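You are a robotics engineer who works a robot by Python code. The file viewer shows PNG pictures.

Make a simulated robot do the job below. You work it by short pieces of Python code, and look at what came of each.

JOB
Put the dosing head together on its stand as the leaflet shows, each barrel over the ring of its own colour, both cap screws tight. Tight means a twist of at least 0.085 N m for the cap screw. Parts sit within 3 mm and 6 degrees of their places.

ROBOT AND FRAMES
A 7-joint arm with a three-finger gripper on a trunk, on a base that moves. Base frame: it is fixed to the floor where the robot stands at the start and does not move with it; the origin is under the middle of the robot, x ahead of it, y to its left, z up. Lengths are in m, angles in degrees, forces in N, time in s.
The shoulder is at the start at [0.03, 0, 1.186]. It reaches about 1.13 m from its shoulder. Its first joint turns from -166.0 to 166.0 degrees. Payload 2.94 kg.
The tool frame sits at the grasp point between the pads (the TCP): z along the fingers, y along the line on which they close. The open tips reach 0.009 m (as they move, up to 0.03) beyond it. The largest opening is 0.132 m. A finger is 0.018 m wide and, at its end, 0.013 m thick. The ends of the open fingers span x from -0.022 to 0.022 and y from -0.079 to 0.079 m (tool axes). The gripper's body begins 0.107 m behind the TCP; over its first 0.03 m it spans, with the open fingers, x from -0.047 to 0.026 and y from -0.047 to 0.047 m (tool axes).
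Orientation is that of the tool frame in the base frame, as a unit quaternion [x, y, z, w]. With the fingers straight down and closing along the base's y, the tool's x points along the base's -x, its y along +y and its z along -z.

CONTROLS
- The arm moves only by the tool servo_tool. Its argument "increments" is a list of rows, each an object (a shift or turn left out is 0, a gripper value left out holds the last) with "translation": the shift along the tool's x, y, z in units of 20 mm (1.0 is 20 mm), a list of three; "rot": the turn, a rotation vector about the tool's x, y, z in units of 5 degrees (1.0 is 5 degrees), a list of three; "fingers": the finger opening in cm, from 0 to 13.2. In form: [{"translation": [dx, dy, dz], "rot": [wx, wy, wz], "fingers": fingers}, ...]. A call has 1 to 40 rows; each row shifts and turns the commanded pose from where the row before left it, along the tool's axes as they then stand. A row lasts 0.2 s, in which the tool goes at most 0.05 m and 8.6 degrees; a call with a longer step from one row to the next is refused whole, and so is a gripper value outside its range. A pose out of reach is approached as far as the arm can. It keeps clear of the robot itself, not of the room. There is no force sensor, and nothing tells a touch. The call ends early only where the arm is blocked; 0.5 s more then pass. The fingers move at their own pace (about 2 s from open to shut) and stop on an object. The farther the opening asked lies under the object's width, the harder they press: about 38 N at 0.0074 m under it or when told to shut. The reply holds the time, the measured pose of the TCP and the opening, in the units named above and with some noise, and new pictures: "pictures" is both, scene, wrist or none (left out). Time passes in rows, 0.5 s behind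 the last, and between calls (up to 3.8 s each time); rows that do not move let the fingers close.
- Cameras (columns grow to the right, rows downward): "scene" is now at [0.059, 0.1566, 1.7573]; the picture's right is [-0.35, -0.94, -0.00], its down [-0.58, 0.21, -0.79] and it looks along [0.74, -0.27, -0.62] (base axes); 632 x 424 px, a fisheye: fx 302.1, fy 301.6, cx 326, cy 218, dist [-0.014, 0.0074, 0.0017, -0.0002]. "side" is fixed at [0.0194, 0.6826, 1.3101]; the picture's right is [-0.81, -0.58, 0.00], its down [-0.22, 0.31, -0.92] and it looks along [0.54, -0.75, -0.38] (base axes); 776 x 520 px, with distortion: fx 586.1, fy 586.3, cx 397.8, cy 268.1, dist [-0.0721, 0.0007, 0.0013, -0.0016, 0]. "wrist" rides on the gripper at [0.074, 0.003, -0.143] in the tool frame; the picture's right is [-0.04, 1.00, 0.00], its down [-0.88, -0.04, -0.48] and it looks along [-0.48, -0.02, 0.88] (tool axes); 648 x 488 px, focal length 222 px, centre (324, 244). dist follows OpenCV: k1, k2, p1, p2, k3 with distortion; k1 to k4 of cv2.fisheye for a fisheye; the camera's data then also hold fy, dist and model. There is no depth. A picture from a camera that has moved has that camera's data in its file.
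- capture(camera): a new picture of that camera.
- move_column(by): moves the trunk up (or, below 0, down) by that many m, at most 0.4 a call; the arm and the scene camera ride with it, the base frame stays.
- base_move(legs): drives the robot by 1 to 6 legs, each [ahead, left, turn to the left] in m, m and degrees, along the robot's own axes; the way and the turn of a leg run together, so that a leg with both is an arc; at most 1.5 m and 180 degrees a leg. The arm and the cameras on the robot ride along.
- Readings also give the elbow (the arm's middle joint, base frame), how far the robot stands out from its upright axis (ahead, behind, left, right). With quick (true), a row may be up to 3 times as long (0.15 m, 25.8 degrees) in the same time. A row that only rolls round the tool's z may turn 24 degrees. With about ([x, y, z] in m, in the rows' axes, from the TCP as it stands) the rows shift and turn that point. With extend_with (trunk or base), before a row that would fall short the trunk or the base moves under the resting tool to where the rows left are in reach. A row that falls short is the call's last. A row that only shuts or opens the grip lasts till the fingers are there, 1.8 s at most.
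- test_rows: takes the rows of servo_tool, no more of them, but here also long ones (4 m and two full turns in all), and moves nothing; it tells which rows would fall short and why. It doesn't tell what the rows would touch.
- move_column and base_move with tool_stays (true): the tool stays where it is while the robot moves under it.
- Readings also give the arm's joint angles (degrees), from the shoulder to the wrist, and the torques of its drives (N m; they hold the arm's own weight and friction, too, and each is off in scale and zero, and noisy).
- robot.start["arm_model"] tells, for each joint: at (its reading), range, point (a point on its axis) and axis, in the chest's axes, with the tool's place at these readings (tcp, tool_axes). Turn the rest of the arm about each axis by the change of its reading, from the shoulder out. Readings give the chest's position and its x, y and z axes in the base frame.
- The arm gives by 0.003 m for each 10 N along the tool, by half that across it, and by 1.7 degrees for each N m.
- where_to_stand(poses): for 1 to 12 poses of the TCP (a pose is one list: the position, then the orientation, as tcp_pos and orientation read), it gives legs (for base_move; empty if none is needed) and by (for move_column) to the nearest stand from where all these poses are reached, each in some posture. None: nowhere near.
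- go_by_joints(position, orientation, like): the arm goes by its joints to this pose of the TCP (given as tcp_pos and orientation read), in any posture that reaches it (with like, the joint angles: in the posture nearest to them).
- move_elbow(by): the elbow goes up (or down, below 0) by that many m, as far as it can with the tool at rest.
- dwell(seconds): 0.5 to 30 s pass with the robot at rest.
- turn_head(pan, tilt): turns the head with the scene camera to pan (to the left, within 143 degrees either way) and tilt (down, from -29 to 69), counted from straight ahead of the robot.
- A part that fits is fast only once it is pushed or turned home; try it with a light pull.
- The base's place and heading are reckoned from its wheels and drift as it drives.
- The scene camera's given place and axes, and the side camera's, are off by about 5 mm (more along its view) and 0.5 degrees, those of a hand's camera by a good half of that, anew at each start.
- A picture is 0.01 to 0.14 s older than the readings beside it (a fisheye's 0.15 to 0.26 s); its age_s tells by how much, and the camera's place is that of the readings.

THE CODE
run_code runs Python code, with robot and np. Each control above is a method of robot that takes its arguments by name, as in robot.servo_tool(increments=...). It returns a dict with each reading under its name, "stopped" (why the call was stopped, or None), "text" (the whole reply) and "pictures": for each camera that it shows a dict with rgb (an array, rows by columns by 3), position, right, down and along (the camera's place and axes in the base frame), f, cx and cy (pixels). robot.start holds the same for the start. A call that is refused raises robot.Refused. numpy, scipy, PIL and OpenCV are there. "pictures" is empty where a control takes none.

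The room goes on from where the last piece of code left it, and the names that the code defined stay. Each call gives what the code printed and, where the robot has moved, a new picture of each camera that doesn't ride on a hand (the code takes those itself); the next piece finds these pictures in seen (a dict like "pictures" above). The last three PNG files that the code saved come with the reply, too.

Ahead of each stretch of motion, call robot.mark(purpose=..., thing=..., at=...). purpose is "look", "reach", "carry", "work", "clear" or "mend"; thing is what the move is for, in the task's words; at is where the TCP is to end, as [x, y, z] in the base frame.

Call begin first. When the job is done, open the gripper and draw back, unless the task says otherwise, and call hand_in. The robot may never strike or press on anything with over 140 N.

Request:
begin()

```text
The code runs in /workdir/runs/start0.
time: 0.0
tcp_pos: [0.4126, -0.3657, 1.1347]
orientation: [0.0, 1.0, 0.001, -0.001]
finger_gap: 0.1324
joint angles: [43.8, 5.3, 19.9, 97.4, 0.1, 57.3, -43.8]
joint torques: [-0.12, -21.97, -20.69, -11.75, -0.05, -0.08, 0.08]
elbow: [0.1408, -0.1066, 1.5931]
trunk travel left (down, up): [-0.25, 0.29]
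robot x, y, heading: [0.0, 0.0006, -0.0]
stands out: [0.477, 0.27, 0.271, 0.453]
chest position: [0.0033, -0.0013, 1.1853]
chest axes: [[1.0, 0.0, -0.0031], [0.0, 1.0, 0.0015], [0.0031, -0.0015, 1.0]]
head pan, tilt: [-20.2, 38.1]
at 0 s; pictures: scene, side
```

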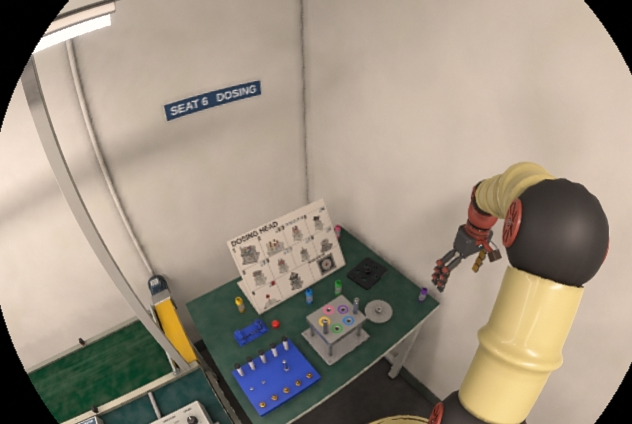

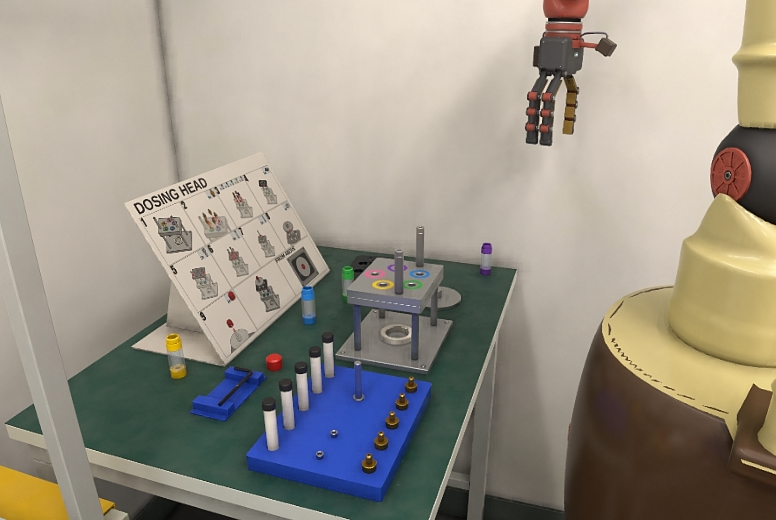

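```python
from PIL import Image
import cv2, json
print(robot.start.keys())
for k,v in robot.start.items():
    if k not in('pictures',): print(k,v)
for k,p in robot.start['pictures'].items():
    print(k,{a:b for a,b in p.items() if a!='rgb'})
def crop(img,box,s,name):
    im=Image.fromarray(img).crop(box); im=im.resize((int(im.width*s),int(im.height*s)),Image.LANCZOS); im.save(name)
P=robot.start['pictures']
crop(P['side']['rgb'],(110,140,350,380),5,'a.png')
crop(P['scene']['rgb'],(180,180,450,424),5,'b.png')
crop(P['side']['rgb'],(150,210,530,510),3.5,'c.png')
```

```text
dict_keys(['stopped', 'text', 'time', 'tcp_pos', 'orientation', 'finger_gap', 'joint angles', 'joint torques', 'elbow', 'trunk travel left (down, up)', 'robot x, y, heading', 'stands out', 'chest position', 'chest axes', 'head pan, tilt', 'pictures', 'arm_model'])
stopped None
text time: 0.0
tcp_pos: [0.4126, -0.3657, 1.1347]
orientation: [0.0, 1.0, 0.001, -0.001]
finger_gap: 0.1324
joint angles: [43.8, 5.3, 19.9, 97.4, 0.1, 57.3, -43.8]
joint torques: [-0.12, -21.97, -20.69, -11.75, -0.05, -0.08, 0.08]
elbow: [0.1408, -0.1066, 1.5931]
trunk travel left (down, up): [-0.25, 0.29]
robot x, y, heading: [0.0, 0.0006, -0.0]
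stands out: [0.477, 0.27, 0.271, 0.453]
chest position: [0.0033, -0.0013, 1.1853]
chest axes: [[1.0, 0.0, -0.0031], [0.0, 1.0, 0.0015], [0.0031, -0.0015, 1.0]]
head pan, tilt: [-20.2, 38.1]
time 0.0
tcp_pos [0.4126, -0.3657, 1.1347]
orientation [0.0, 1.0, 0.001, -0.001]
finger_gap 0.1324
joint angles [43.8, 5.3, 19.9, 97.4, 0.1, 57.3, -43.8]
joint torques [-0.12, -21.97, -20.69, -11.75, -0.05, -0.08, 0.08]
elbow [0.1408, -0.1066, 1.5931]
trunk travel left (down, up) [-0.25, 0.29]
robot x, y, heading [0.0, 0.0006, -0.0]
stands out [0.477, 0.27, 0.271, 0.453]
chest position [0.0033, -0.0013, 1.1853]
chest axes [[1.0, 0.0, -0.0031], [0.0, 1.0, 0.0015], [0.0031, -0.0015, 1.0]]
head pan, tilt [-20.2, 38.1]
arm_model {'at': [43.8, 5.32, 19.88, 97.36, 0.07, 57.33, -43.84], 'range': [[-164.0, 164.0], [-84.0, 118.0], [-26.0, 95.0], [2.0, 147.0], [-164.0, 164.0], [-115.0, 115.0], [-172.0, 172.0]], 'point': [[0.0269, 0.0015, -0.1768], [0.0263, 0.0018, 0.0012], [0.0406, -0.0122, 0.2239], [0.1359, -0.1039, 0.4089], [0.2325, -0.1965, 0.3733], [0.4038, -0.3605, 0.223], [0.4041, -0.3606, 0.153]], 'axis': [[0.0031, -0.0015, -1.0], [0.6921, 0.7218, 0.001], [0.6921, 0.7218, 0.001], [0.6921, 0.7218, 0.001], [0.61, -0.5842, -0.5355], [0.6926, 0.7213, 0.002], [0.0051, -0.0021, -1.0]], 'slides': [False, False, False, False, False, False, False], 'tcp': [0.4051, -0.361, -0.045], 'tool_axes': [[-1.0, -0.0001, -0.0051], [-0.0001, 1.0, -0.0021], [0.0051, -0.0021, -1.0]]}
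scene {'position': array([0.059 , 0.1566, 1.7573]), 'right': array([-3.451e-01, -9.386e-01, -4.000e-04]), 'down': array([-0.5812,  0.214 , -0.7851]), 'along': array([ 0.737 , -0.2707, -0.6194]), 'f': 302.1, 'cx': 326.0, 'cy': 218.0, 'fy': 301.6, 'dist': array([-0.014 ,  0.0074,  0.0017, -0.0002]), 'model': 'fisheye', 'age_s': 0.2}
wrist {'position': array([ 0.3391, -0.3605,  1.2785]), 'right': array([0.0438, 0.9991, 0.0012]), 'down': array([ 0.8792, -0.0391,  0.4749]), 'along': array([ 0.4745, -0.0198, -0.8801]), 'f': 222.2, 'cx': 324.0, 'cy': 244.0, 'age_s': 0.096}
side {'position': array([0.0194, 0.6826, 1.3101]), 'right': array([-0.8123, -0.5832,  0.    ]), 'down': array([-0.2232,  0.3109, -0.9239]), 'along': array([ 0.5388, -0.7505, -0.3827]), 'f': 586.1, 'cx': 397.8, 'cy': 268.1, 'fy': 586.3, 'dist': array([-0.0721,  0.0007,  0.0013, -0.0016,  0.    ]), 'model': 'radial', 'age_s': 0.109}
at 0 s; pictures: a.png, b.png, c.png
```

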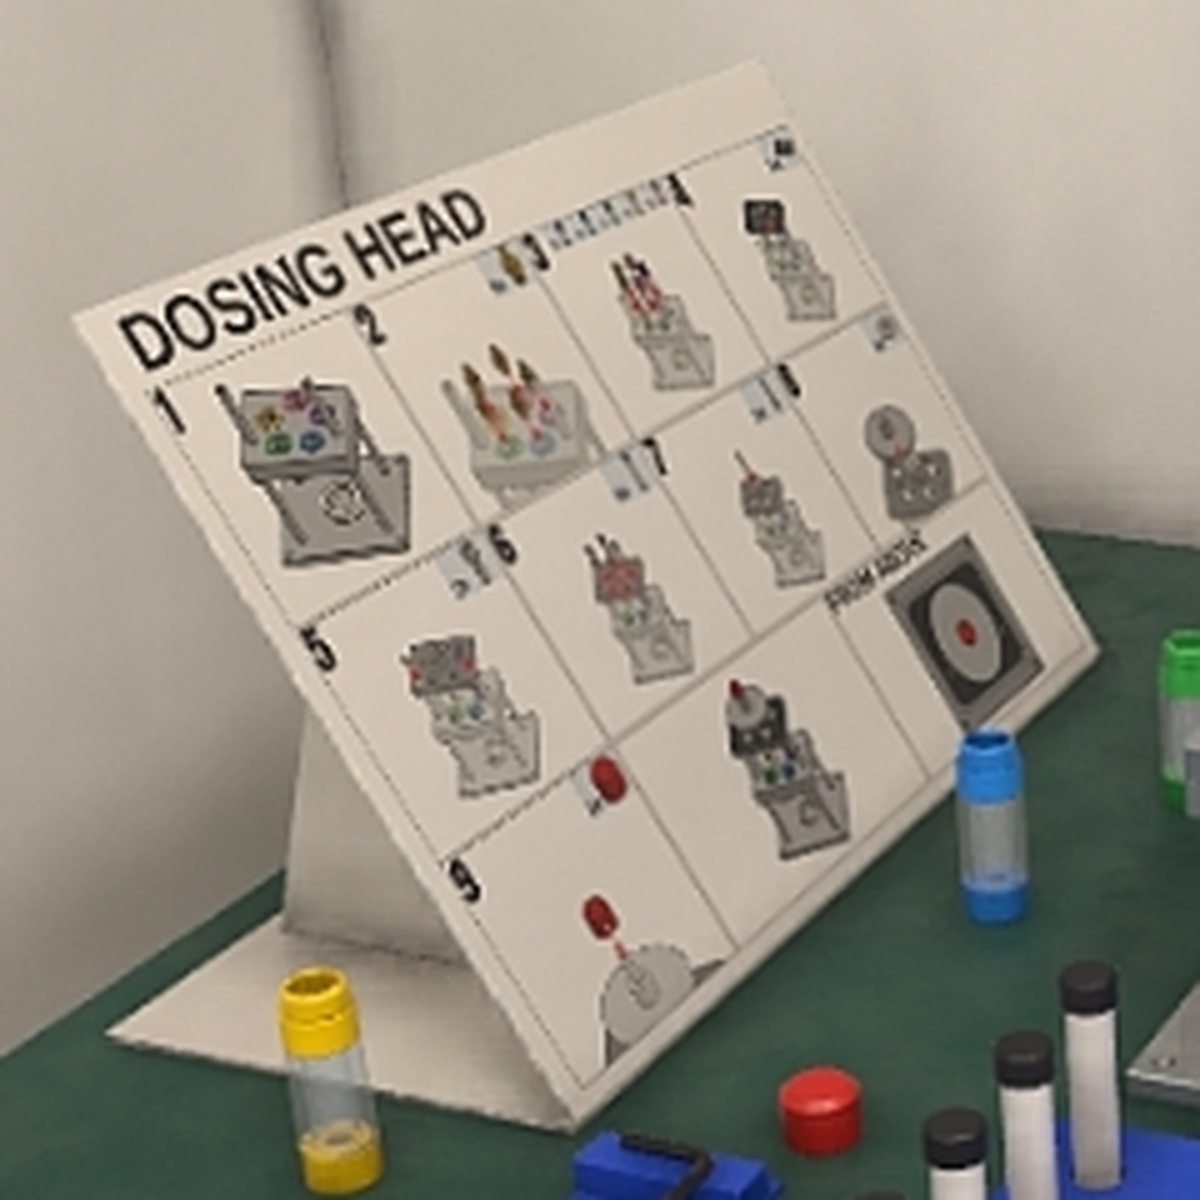

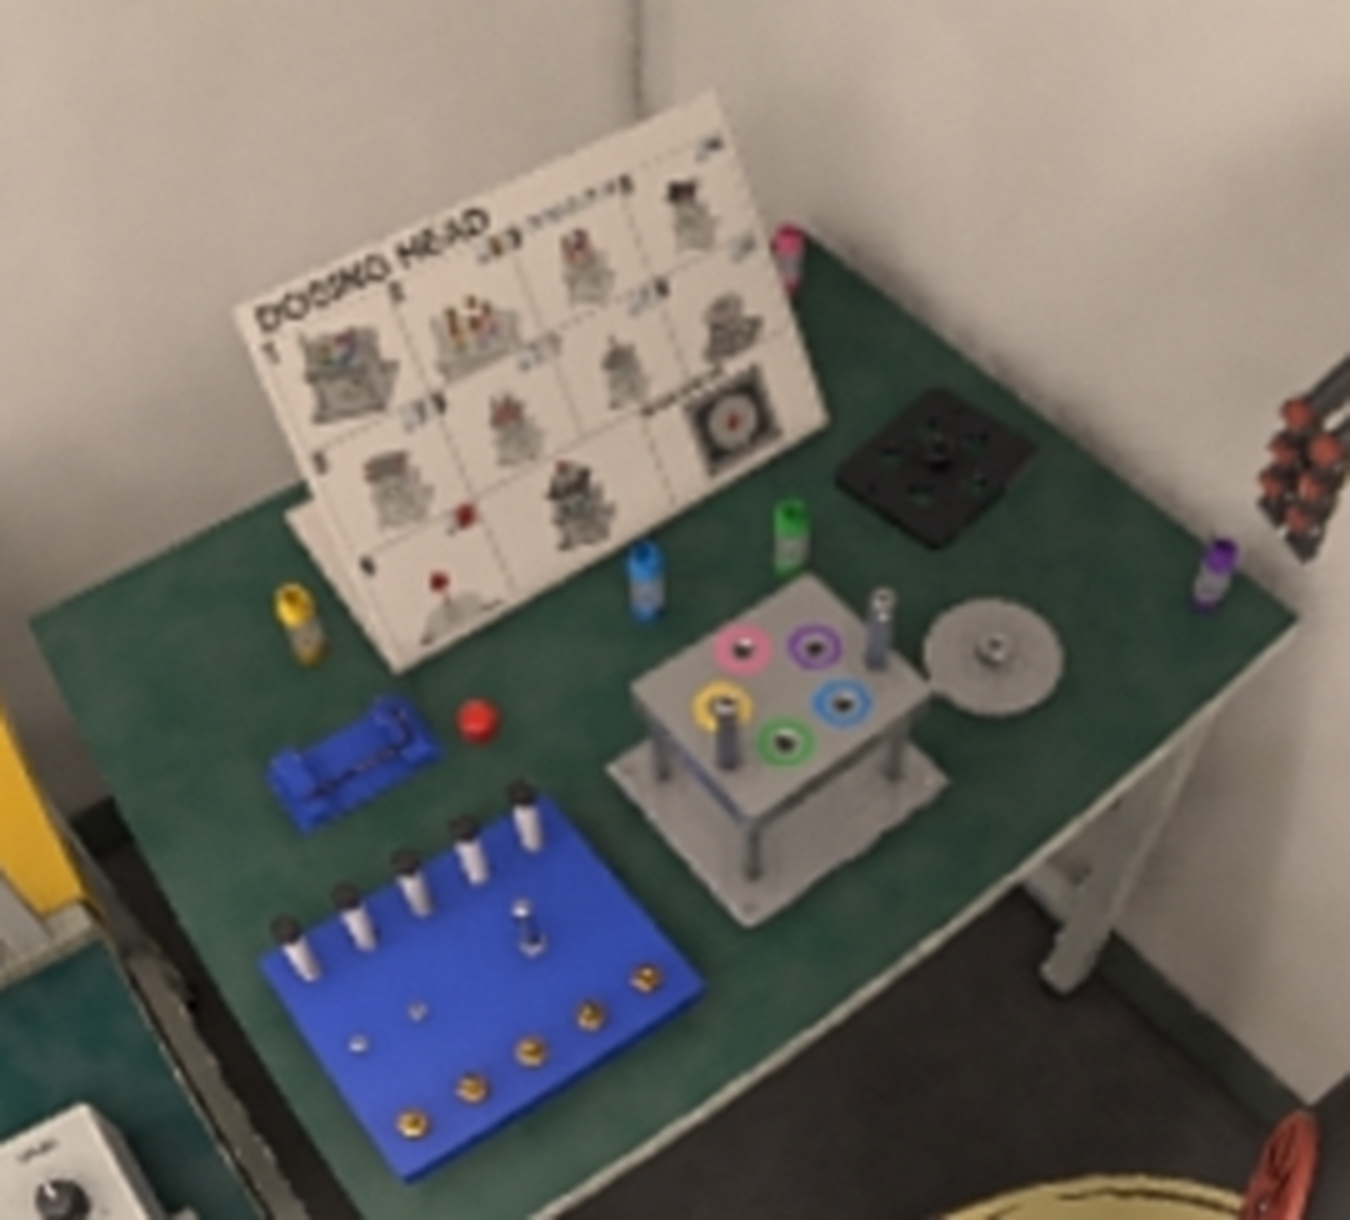

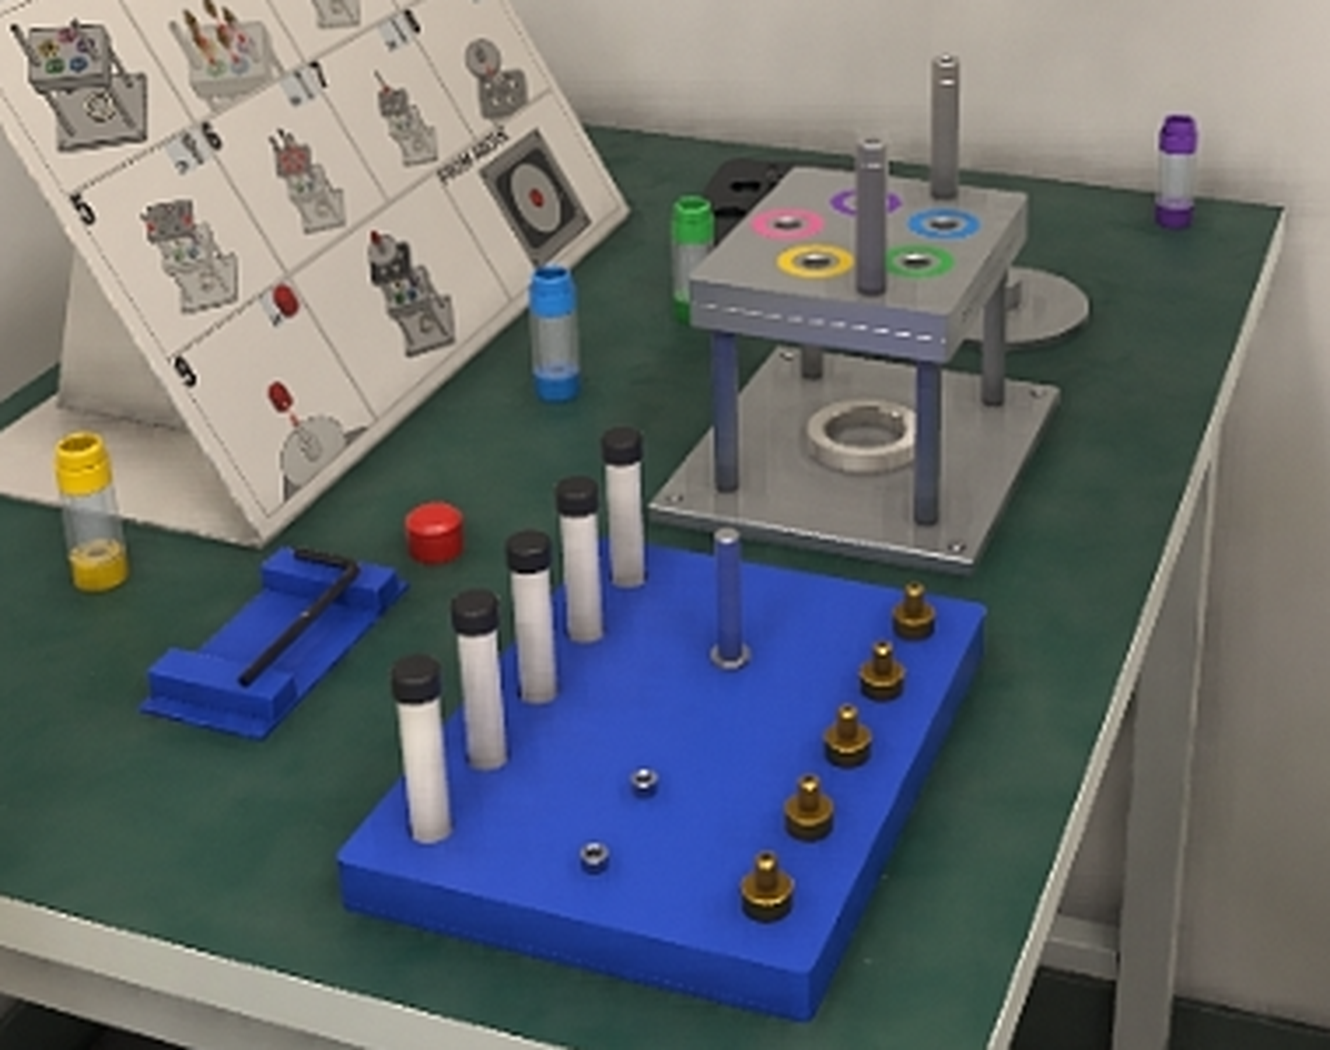

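```python
import numpy as np
from scipy.spatial.transform import Rotation as Rot
from scipy.optimize import least_squares
np.set_printoptions(precision=4,suppress=True,linewidth=160)
def Rcam(c): return np.array([c['right'],c['down'],c['along']],float)
def proj(c,X):
    X=np.atleast_2d(np.array(X,float)); Y=(X-c['position'])@Rcam(c).T
    x=Y[:,0]/Y[:,2]; y=Y[:,1]/Y[:,2]
    m=c.get('model')
    if m=='fisheye':
        r=np.hypot(x,y)+1e-12; th=np.arctan(r); k=c['dist']
        td=th*(1+k[0]*th**2+k[1]*th**4+k[2]*th**6+k[3]*th**8); x=x*td/r; y=y*td/r
    elif m=='radial':
        k1,k2,p1,p2,k3=c['dist']; r2=x*x+y*y; s=1+k1*r2+k2*r2**2+k3*r2**3
        x,y=x*s+2*p1*x*y+p2*(r2+2*x*x), y*s+p1*(r2+2*y*y)+2*p2*x*y
    return np.stack([c['cx']+c['f']*x,c['cy']+c.get('fy',c['f'])*y],1)
def ray(c,uv):
    uv=np.array(uv,float); K=np.array([[c['f'],0,c['cx']],[0,c.get('fy',c['f']),c['cy']],[0,0,1]])
    m=c.get('model')
    if m=='fisheye': p=cv2.fisheye.undistortPoints(uv.reshape(1,1,2),K,np.array(c['dist']))[0,0]
    elif m=='radial': p=cv2.undistortPoints(uv.reshape(1,1,2),K,np.array(c['dist']))[0,0]
    else: p=np.array([(uv[0]-c['cx'])/c['f'],(uv[1]-c['cy'])/c['f']])
    d=np.array([p[0],p[1],1.])@Rcam(c); return d/np.linalg.norm(d)
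def onz(c,uv,z):
    d=ray(c,uv); return c['position']+d*(z-c['position'][2])/d[2]
def tri(obs):
    A=np.zeros((3,3)); b=np.zeros(3)
    for c,uv in obs:
        d=ray(c,uv); M=np.eye(3)-np.outer(d,d); A+=M; b+=M@c['position']
    X=np.linalg.solve(A,b); return X,[np.round(proj(c,X)[0]-uv,1) for c,uv in obs]
def avg(cam,n=8):
    ims=[]
    for i in range(n):
        r=robot.capture(camera=cam); p=r['pictures'][cam]; ims.append(p['rgb'].astype(float))
    p=dict(p); p['rgb']=np.clip(np.mean(ims,0)+.5,0,255).astype(np.uint8); return p
r=robot.capture(camera='side'); print(r['text'], r.keys())
S0=avg('side',8); C0=avg('scene',8); W0=avg('wrist',4)
print(robot.capture(camera='side')['text'])
Image.fromarray(W0['rgb']).resize((1296,976),Image.LANCZOS).save('a.png')
# rectified leaflet
src=np.float32([[124.6,203.0],[261.6,151.6],[330,270],[225.4,366.6]])
dst=np.float32([[0,0],[1600,0],[1600,1100],[0,1100]])
H=cv2.getPerspectiveTransform(src,dst)
Image.fromarray(cv2.warpPerspective(S0['rgb'],H,(1600,1100),flags=cv2.INTER_CUBIC)).save('b.png')
```

```text
taken dict_keys(['stopped', 'text', 'taken', 'pictures'])
taken
at 0 s; pictures: a.png, b.png
```

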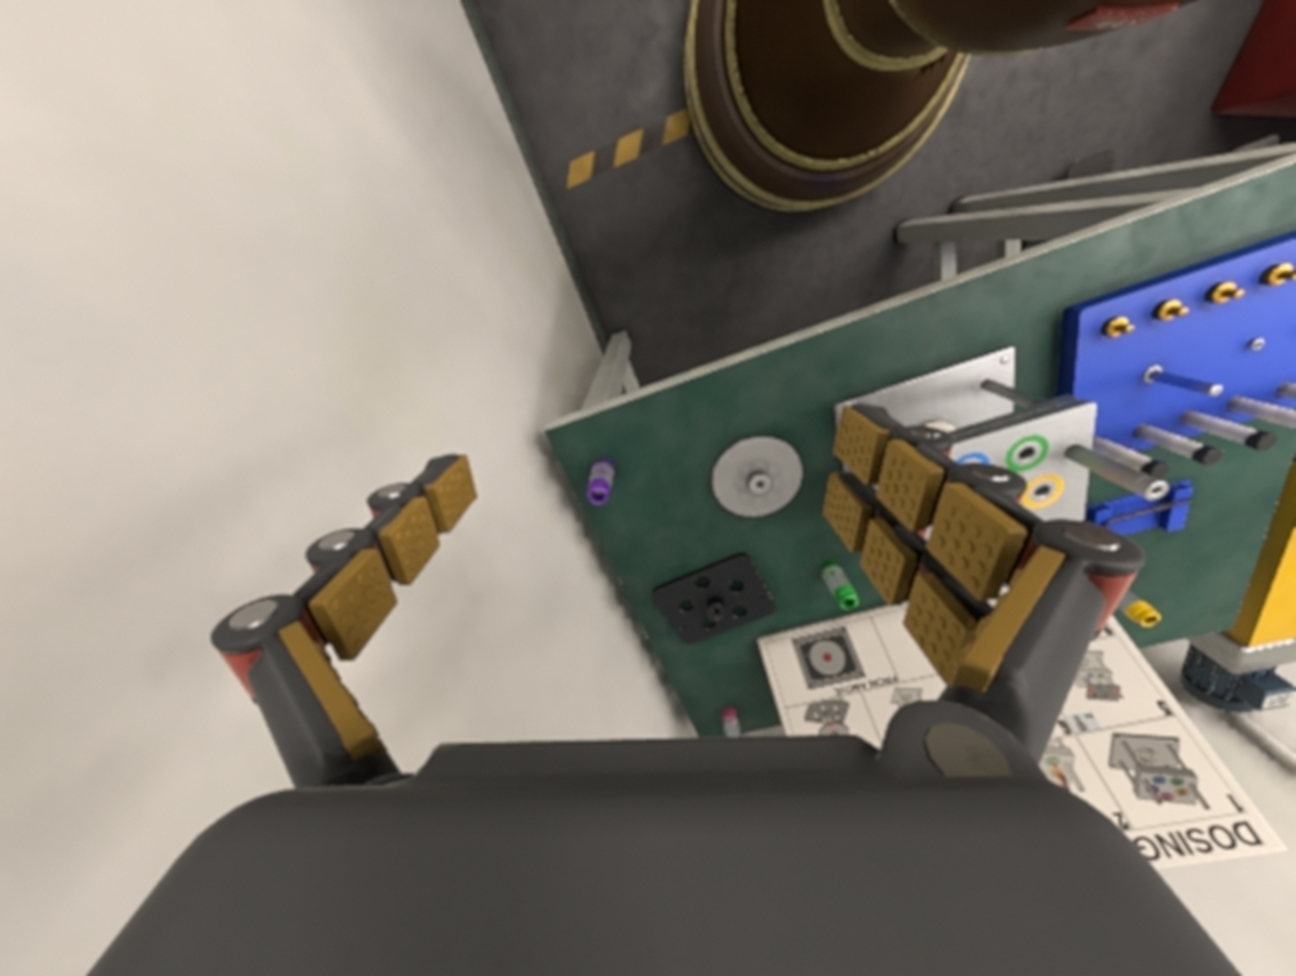

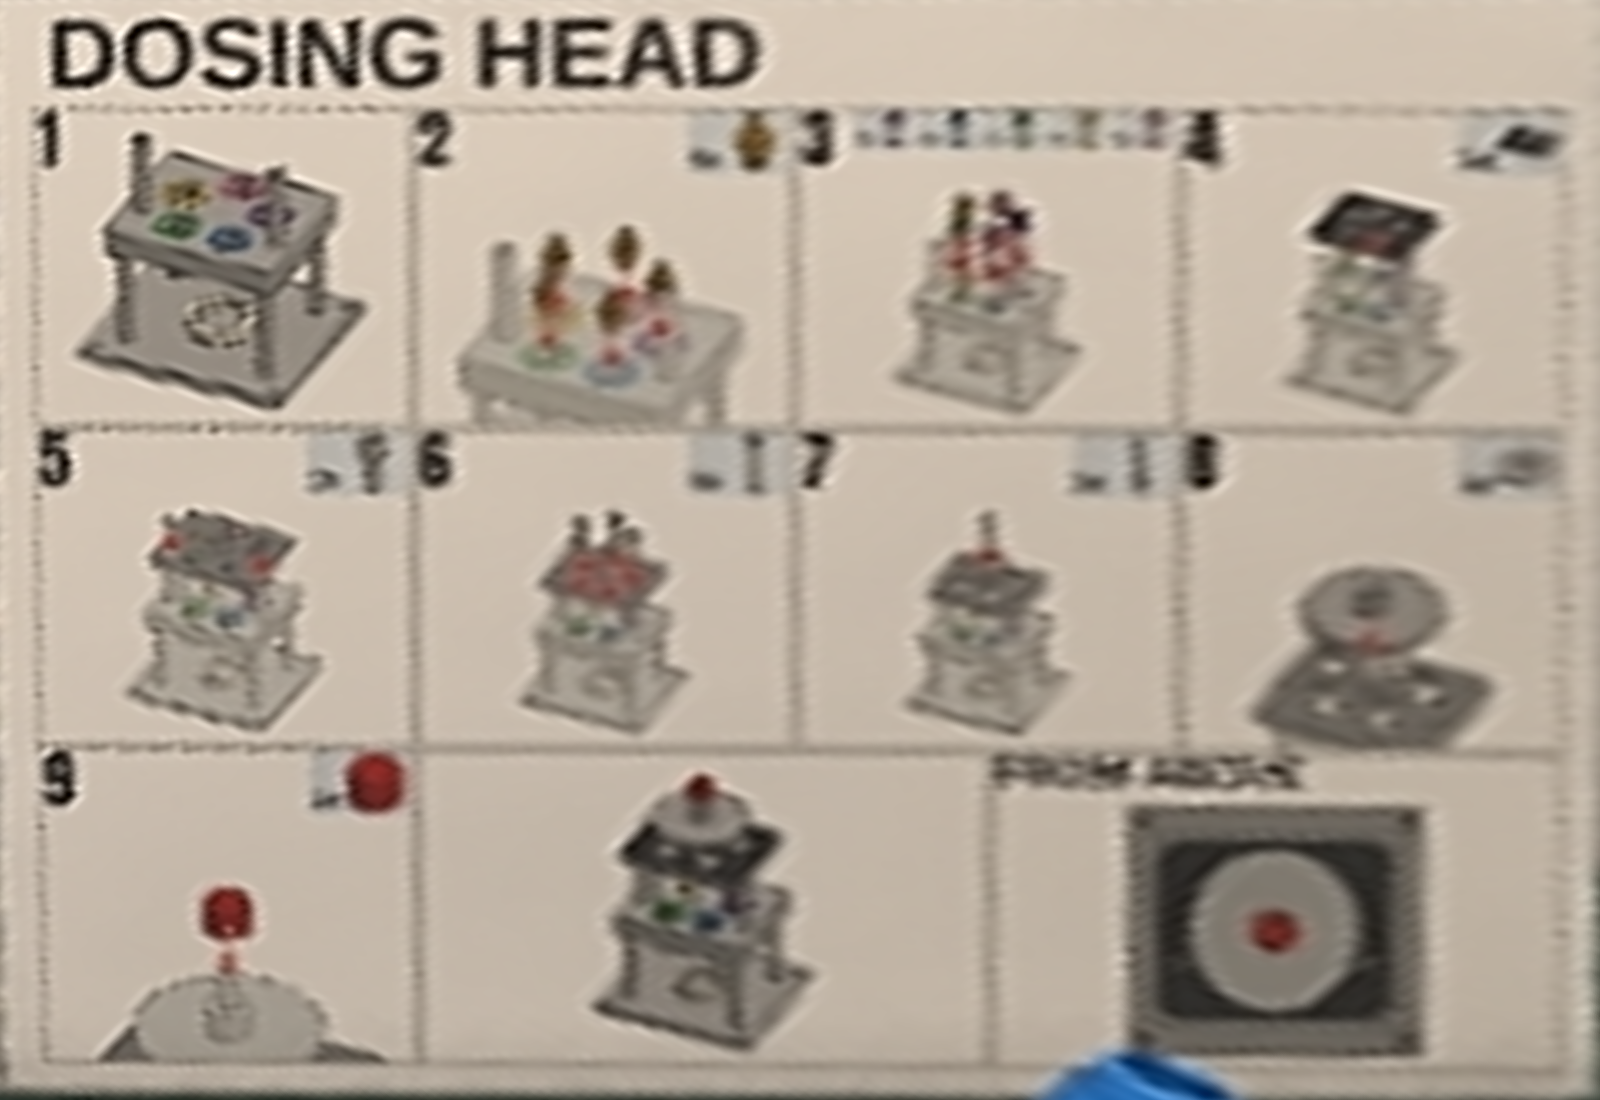

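```python
from PIL import ImageDraw
def zoom(c,box,s,name,pts=None,step=10,gam=1.0):
    img=c['rgb'] if isinstance(c,dict) else c
    x0,y0,x1,y1=box
    M=np.float32([[s,0,-(x0-0.5)*s-0.5],[0,s,-(y0-0.5)*s-0.5]])
    o=cv2.warpAffine(img,M,(int((x1-x0)*s),int((y1-y0)*s)),flags=cv2.INTER_CUBIC)
    if gam!=1: o=(255*(o/255.)**gam).astype(np.uint8)
    im=Image.fromarray(o); d=ImageDraw.Draw(im)
    f=lambda u,v:((u-x0+0.5)*s-0.5,(v-y0+0.5)*s-0.5)
    if step:
        for u in range(int(np.ceil(x0/step))*step,x1,step):
            X,_=f(u,0); d.line([X,0,X,8],fill=(255,255,0)); d.text((X+2,8),str(u),fill=(255,255,0))
            for v in range(int(np.ceil(y0/step))*step,y1,step):
                X,Y=f(u,v); d.ellipse([X-1,Y-1,X+1,Y+1],fill=(255,255,0))
        for v in range(int(np.ceil(y0/step))*step,y1,step):
            _,Y=f(0,v); d.line([0,Y,8,Y],fill=(255,255,0)); d.text((10,Y-5),str(v),fill=(255,255,0))
    if pts is not None:
        for u,v in pts:
            X,Y=f(u,v); d.ellipse([X-1.5,Y-1.5,X+1.5,Y+1.5],fill=(255,0,0))
    if name: im.save(name)
    return im
zoom(S0,(330,215,470,380),8,'a.png')
zoom(S0,(235,320,440,505),6.5,'b.png')
zoom(C0,(225,290,400,420),8,'c.png')
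```

```text
at 0 s; pictures: a.png, b.png, c.png
```

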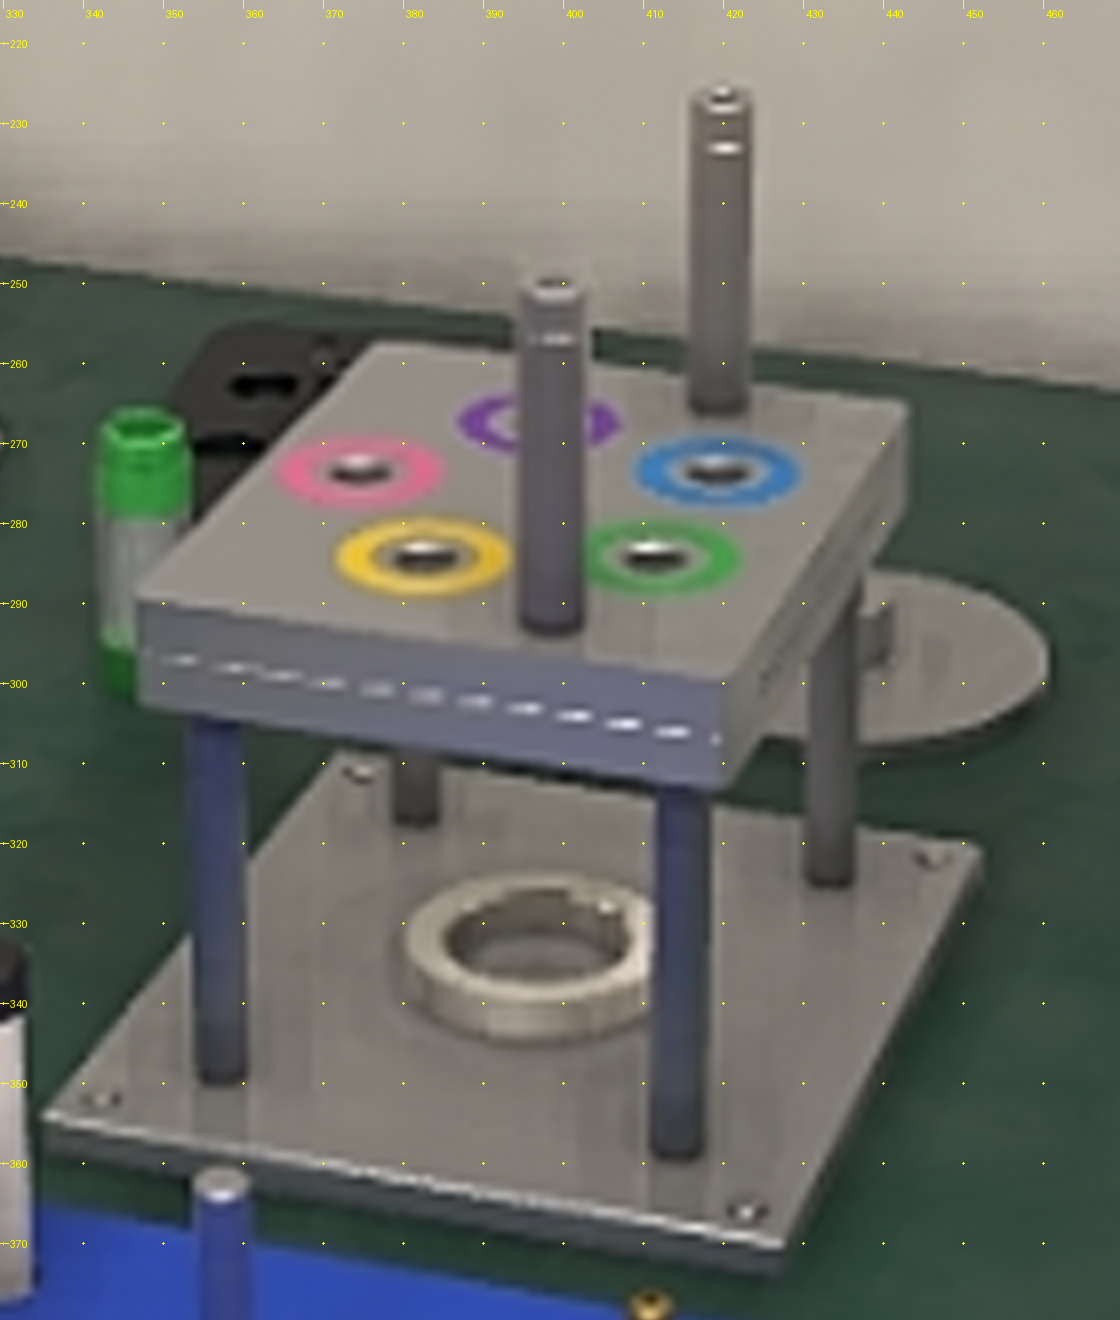

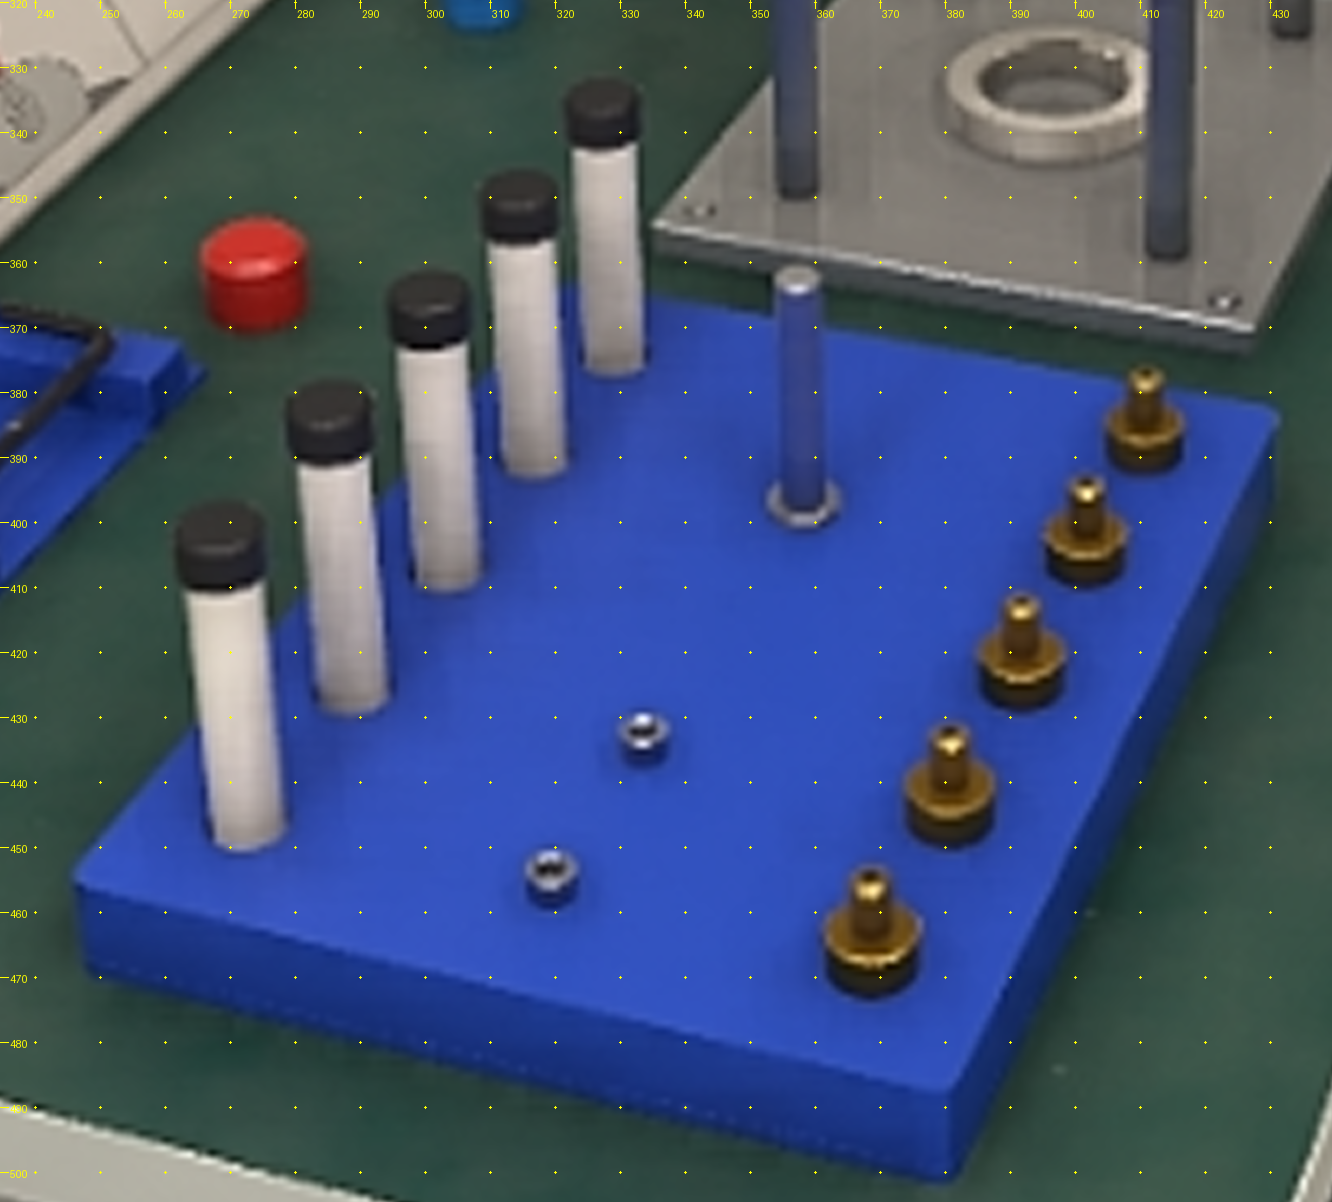

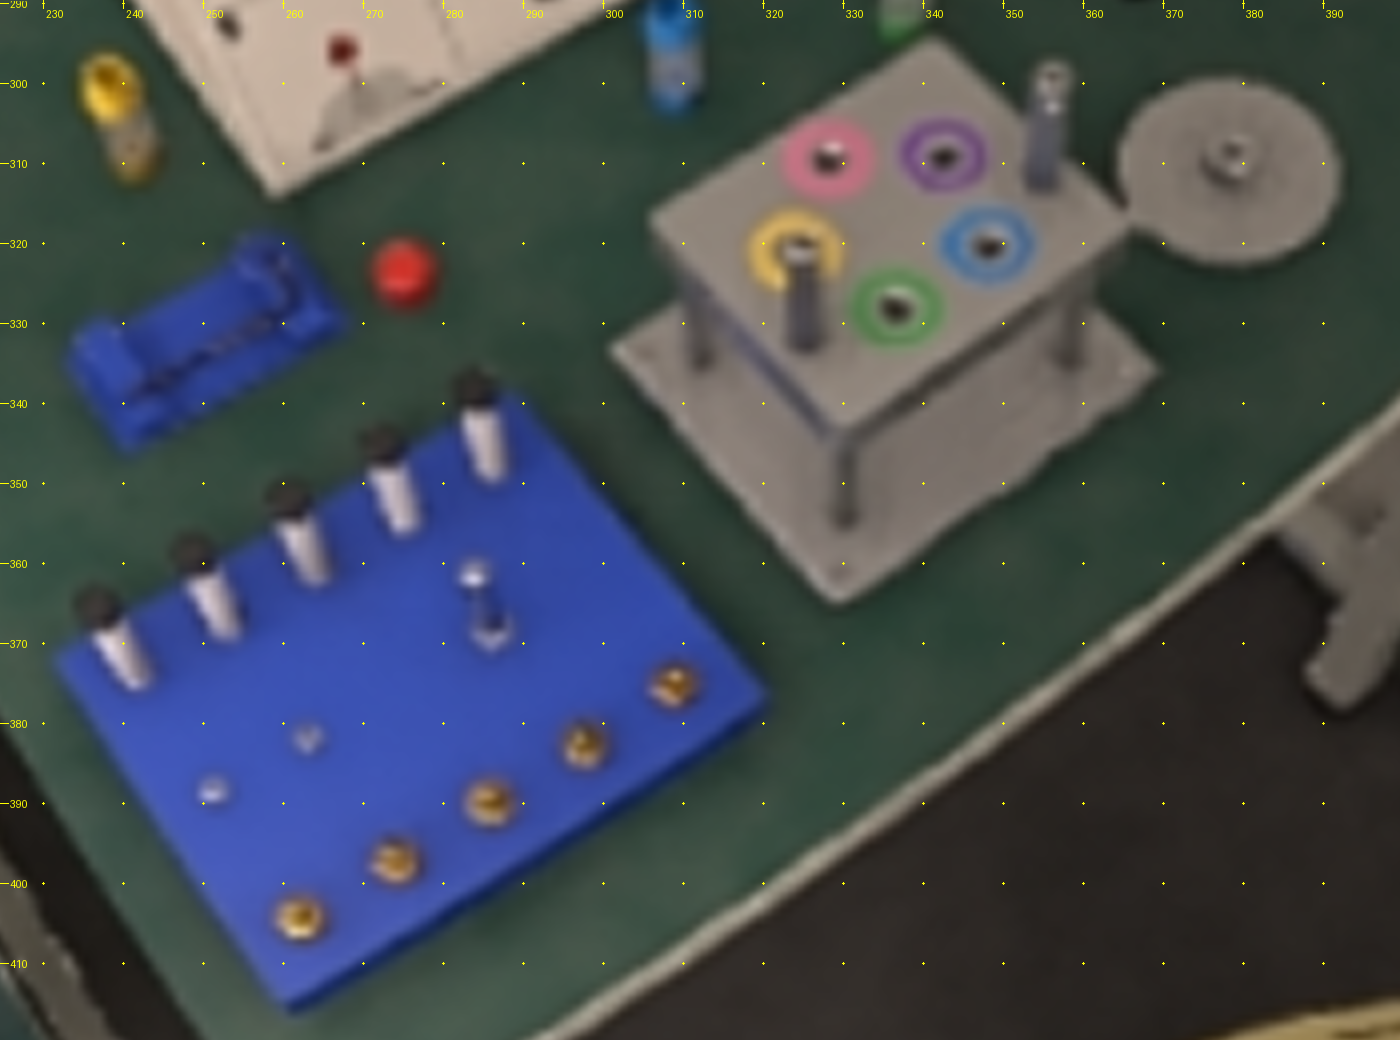

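```python
zoom(W0,(400,100,648,330),5.5,'a.png')
zoom(W0,(260,195,450,385),7,'b.png')
zoom(C0,(300,215,450,330),9,'c.png')
```

```text
at 0 s; pictures: a.png, b.png, c.png
```

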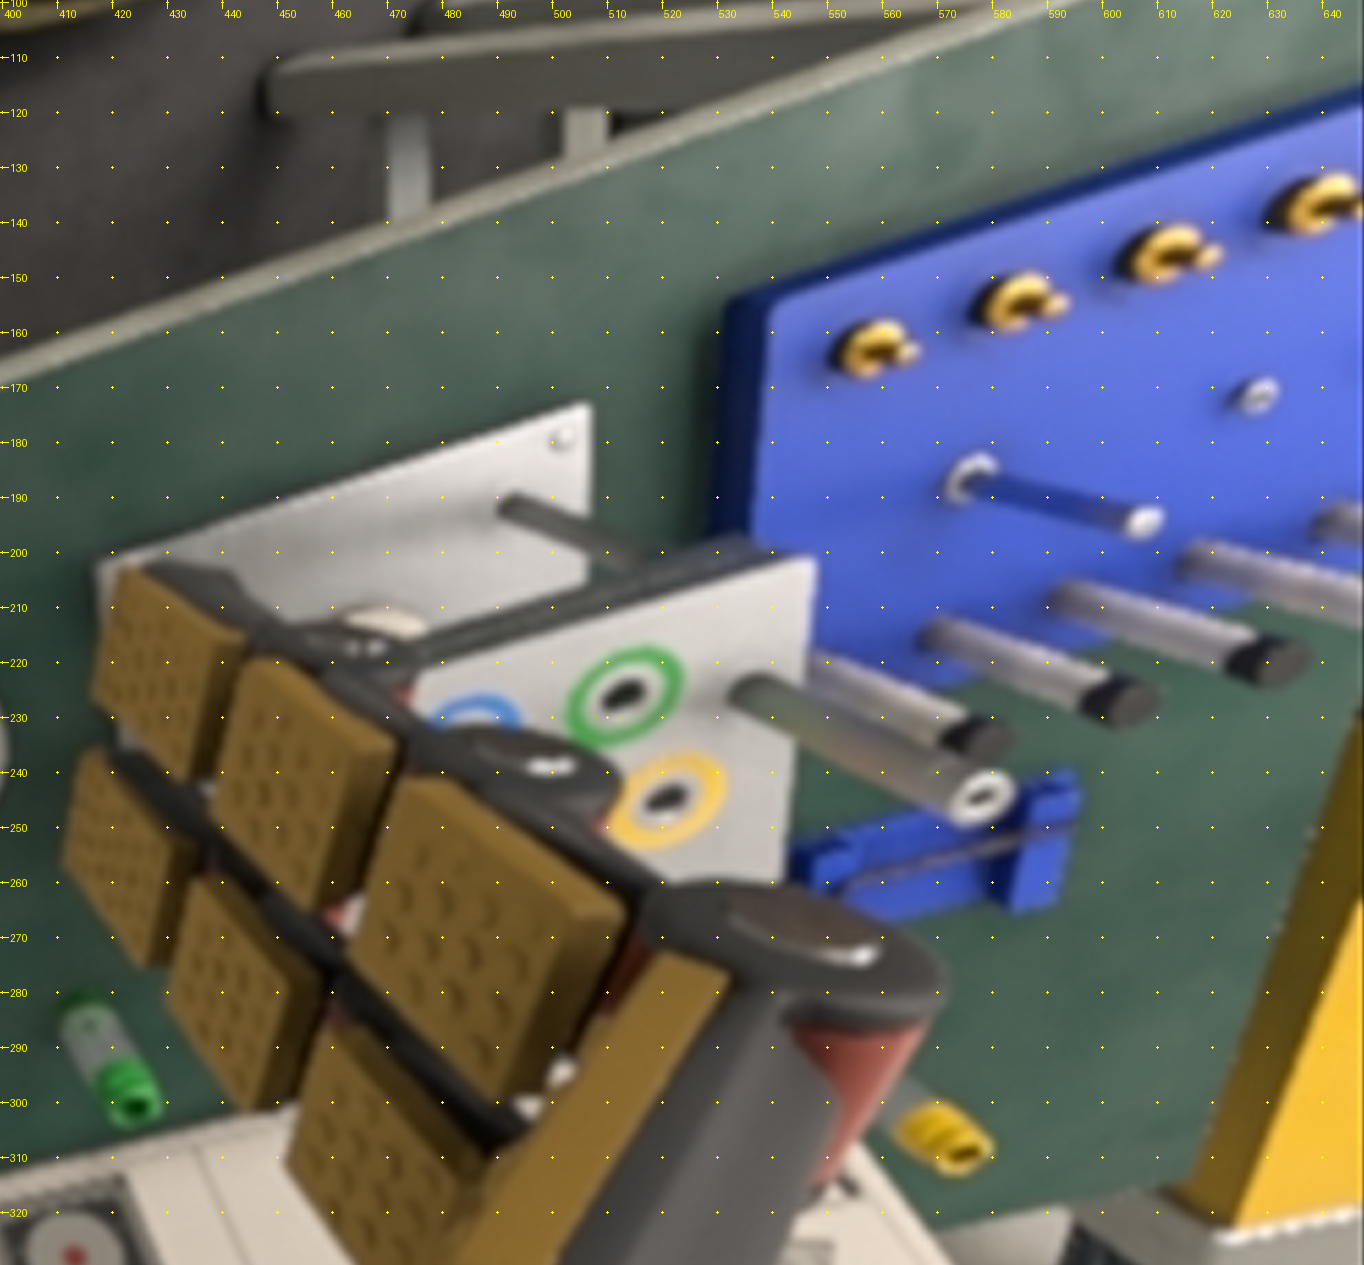

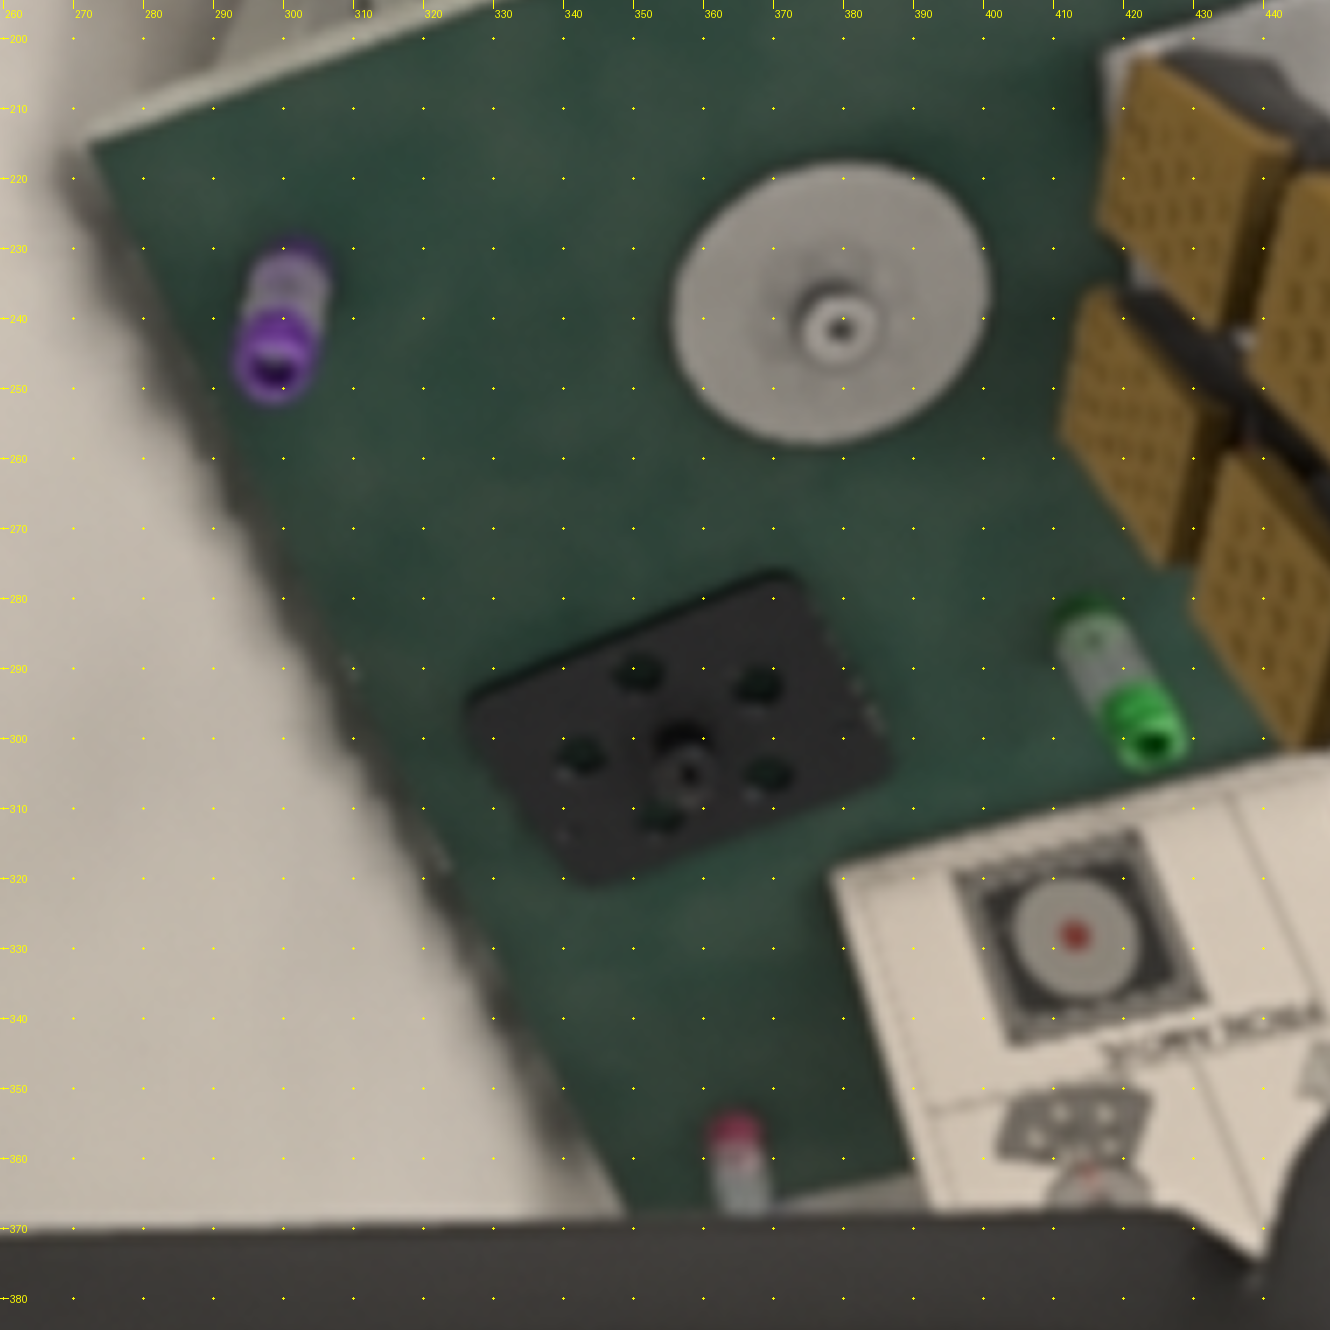

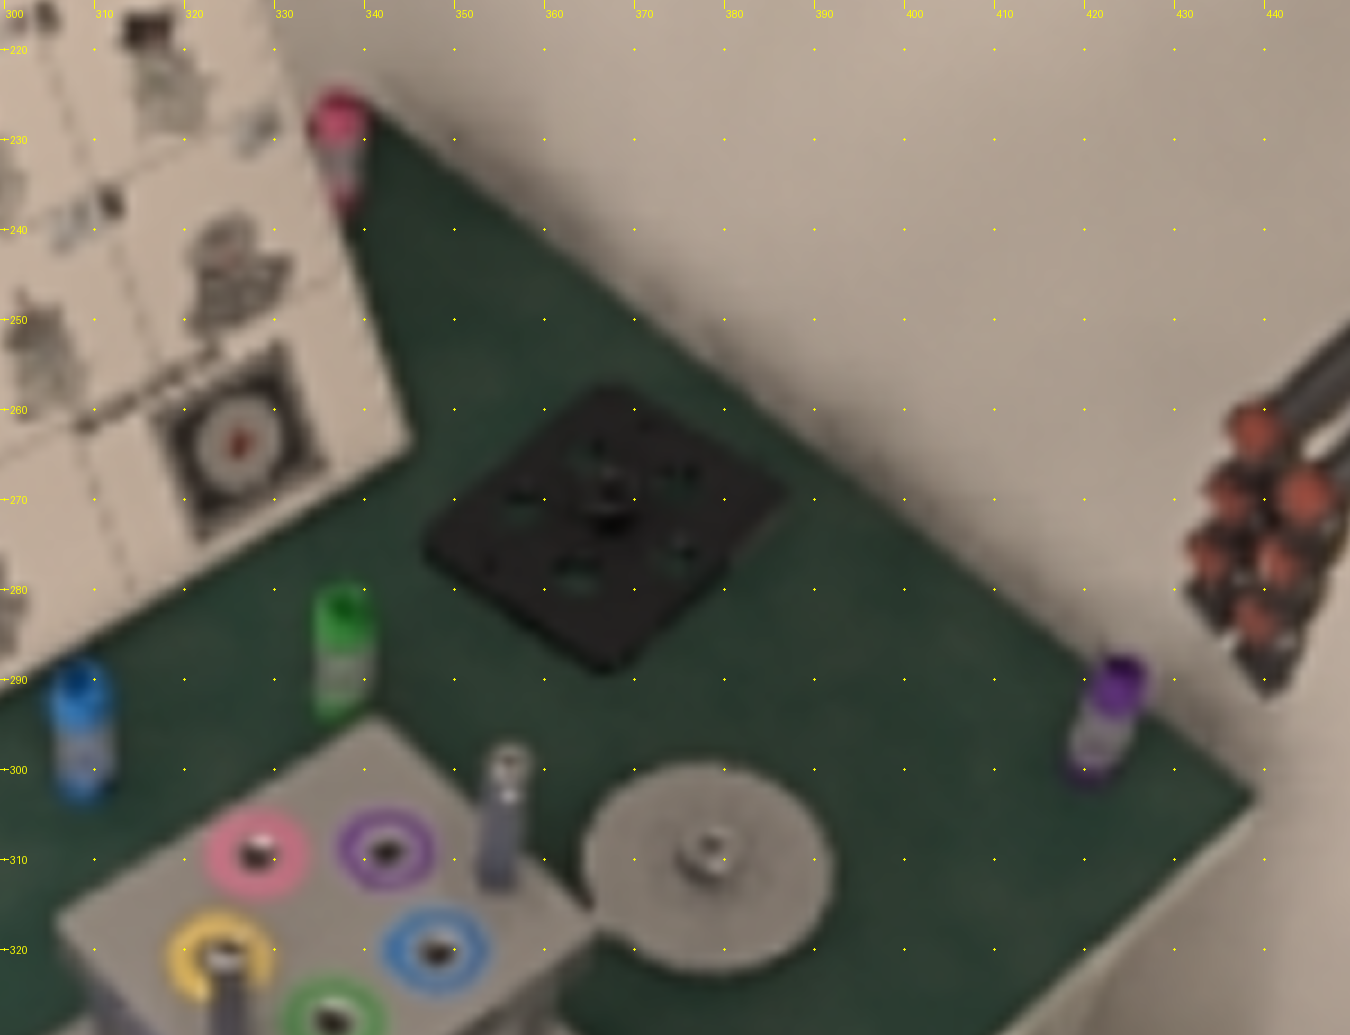

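```python
zoom(S0,(155,325,290,425),10,'a.png')
zoom(S0,(290,235,380,335),12,'b.png')
zoom(S0,(440,230,530,320),12,'c.png')
```

```text
at 0 s; pictures: a.png, b.png, c.png
```

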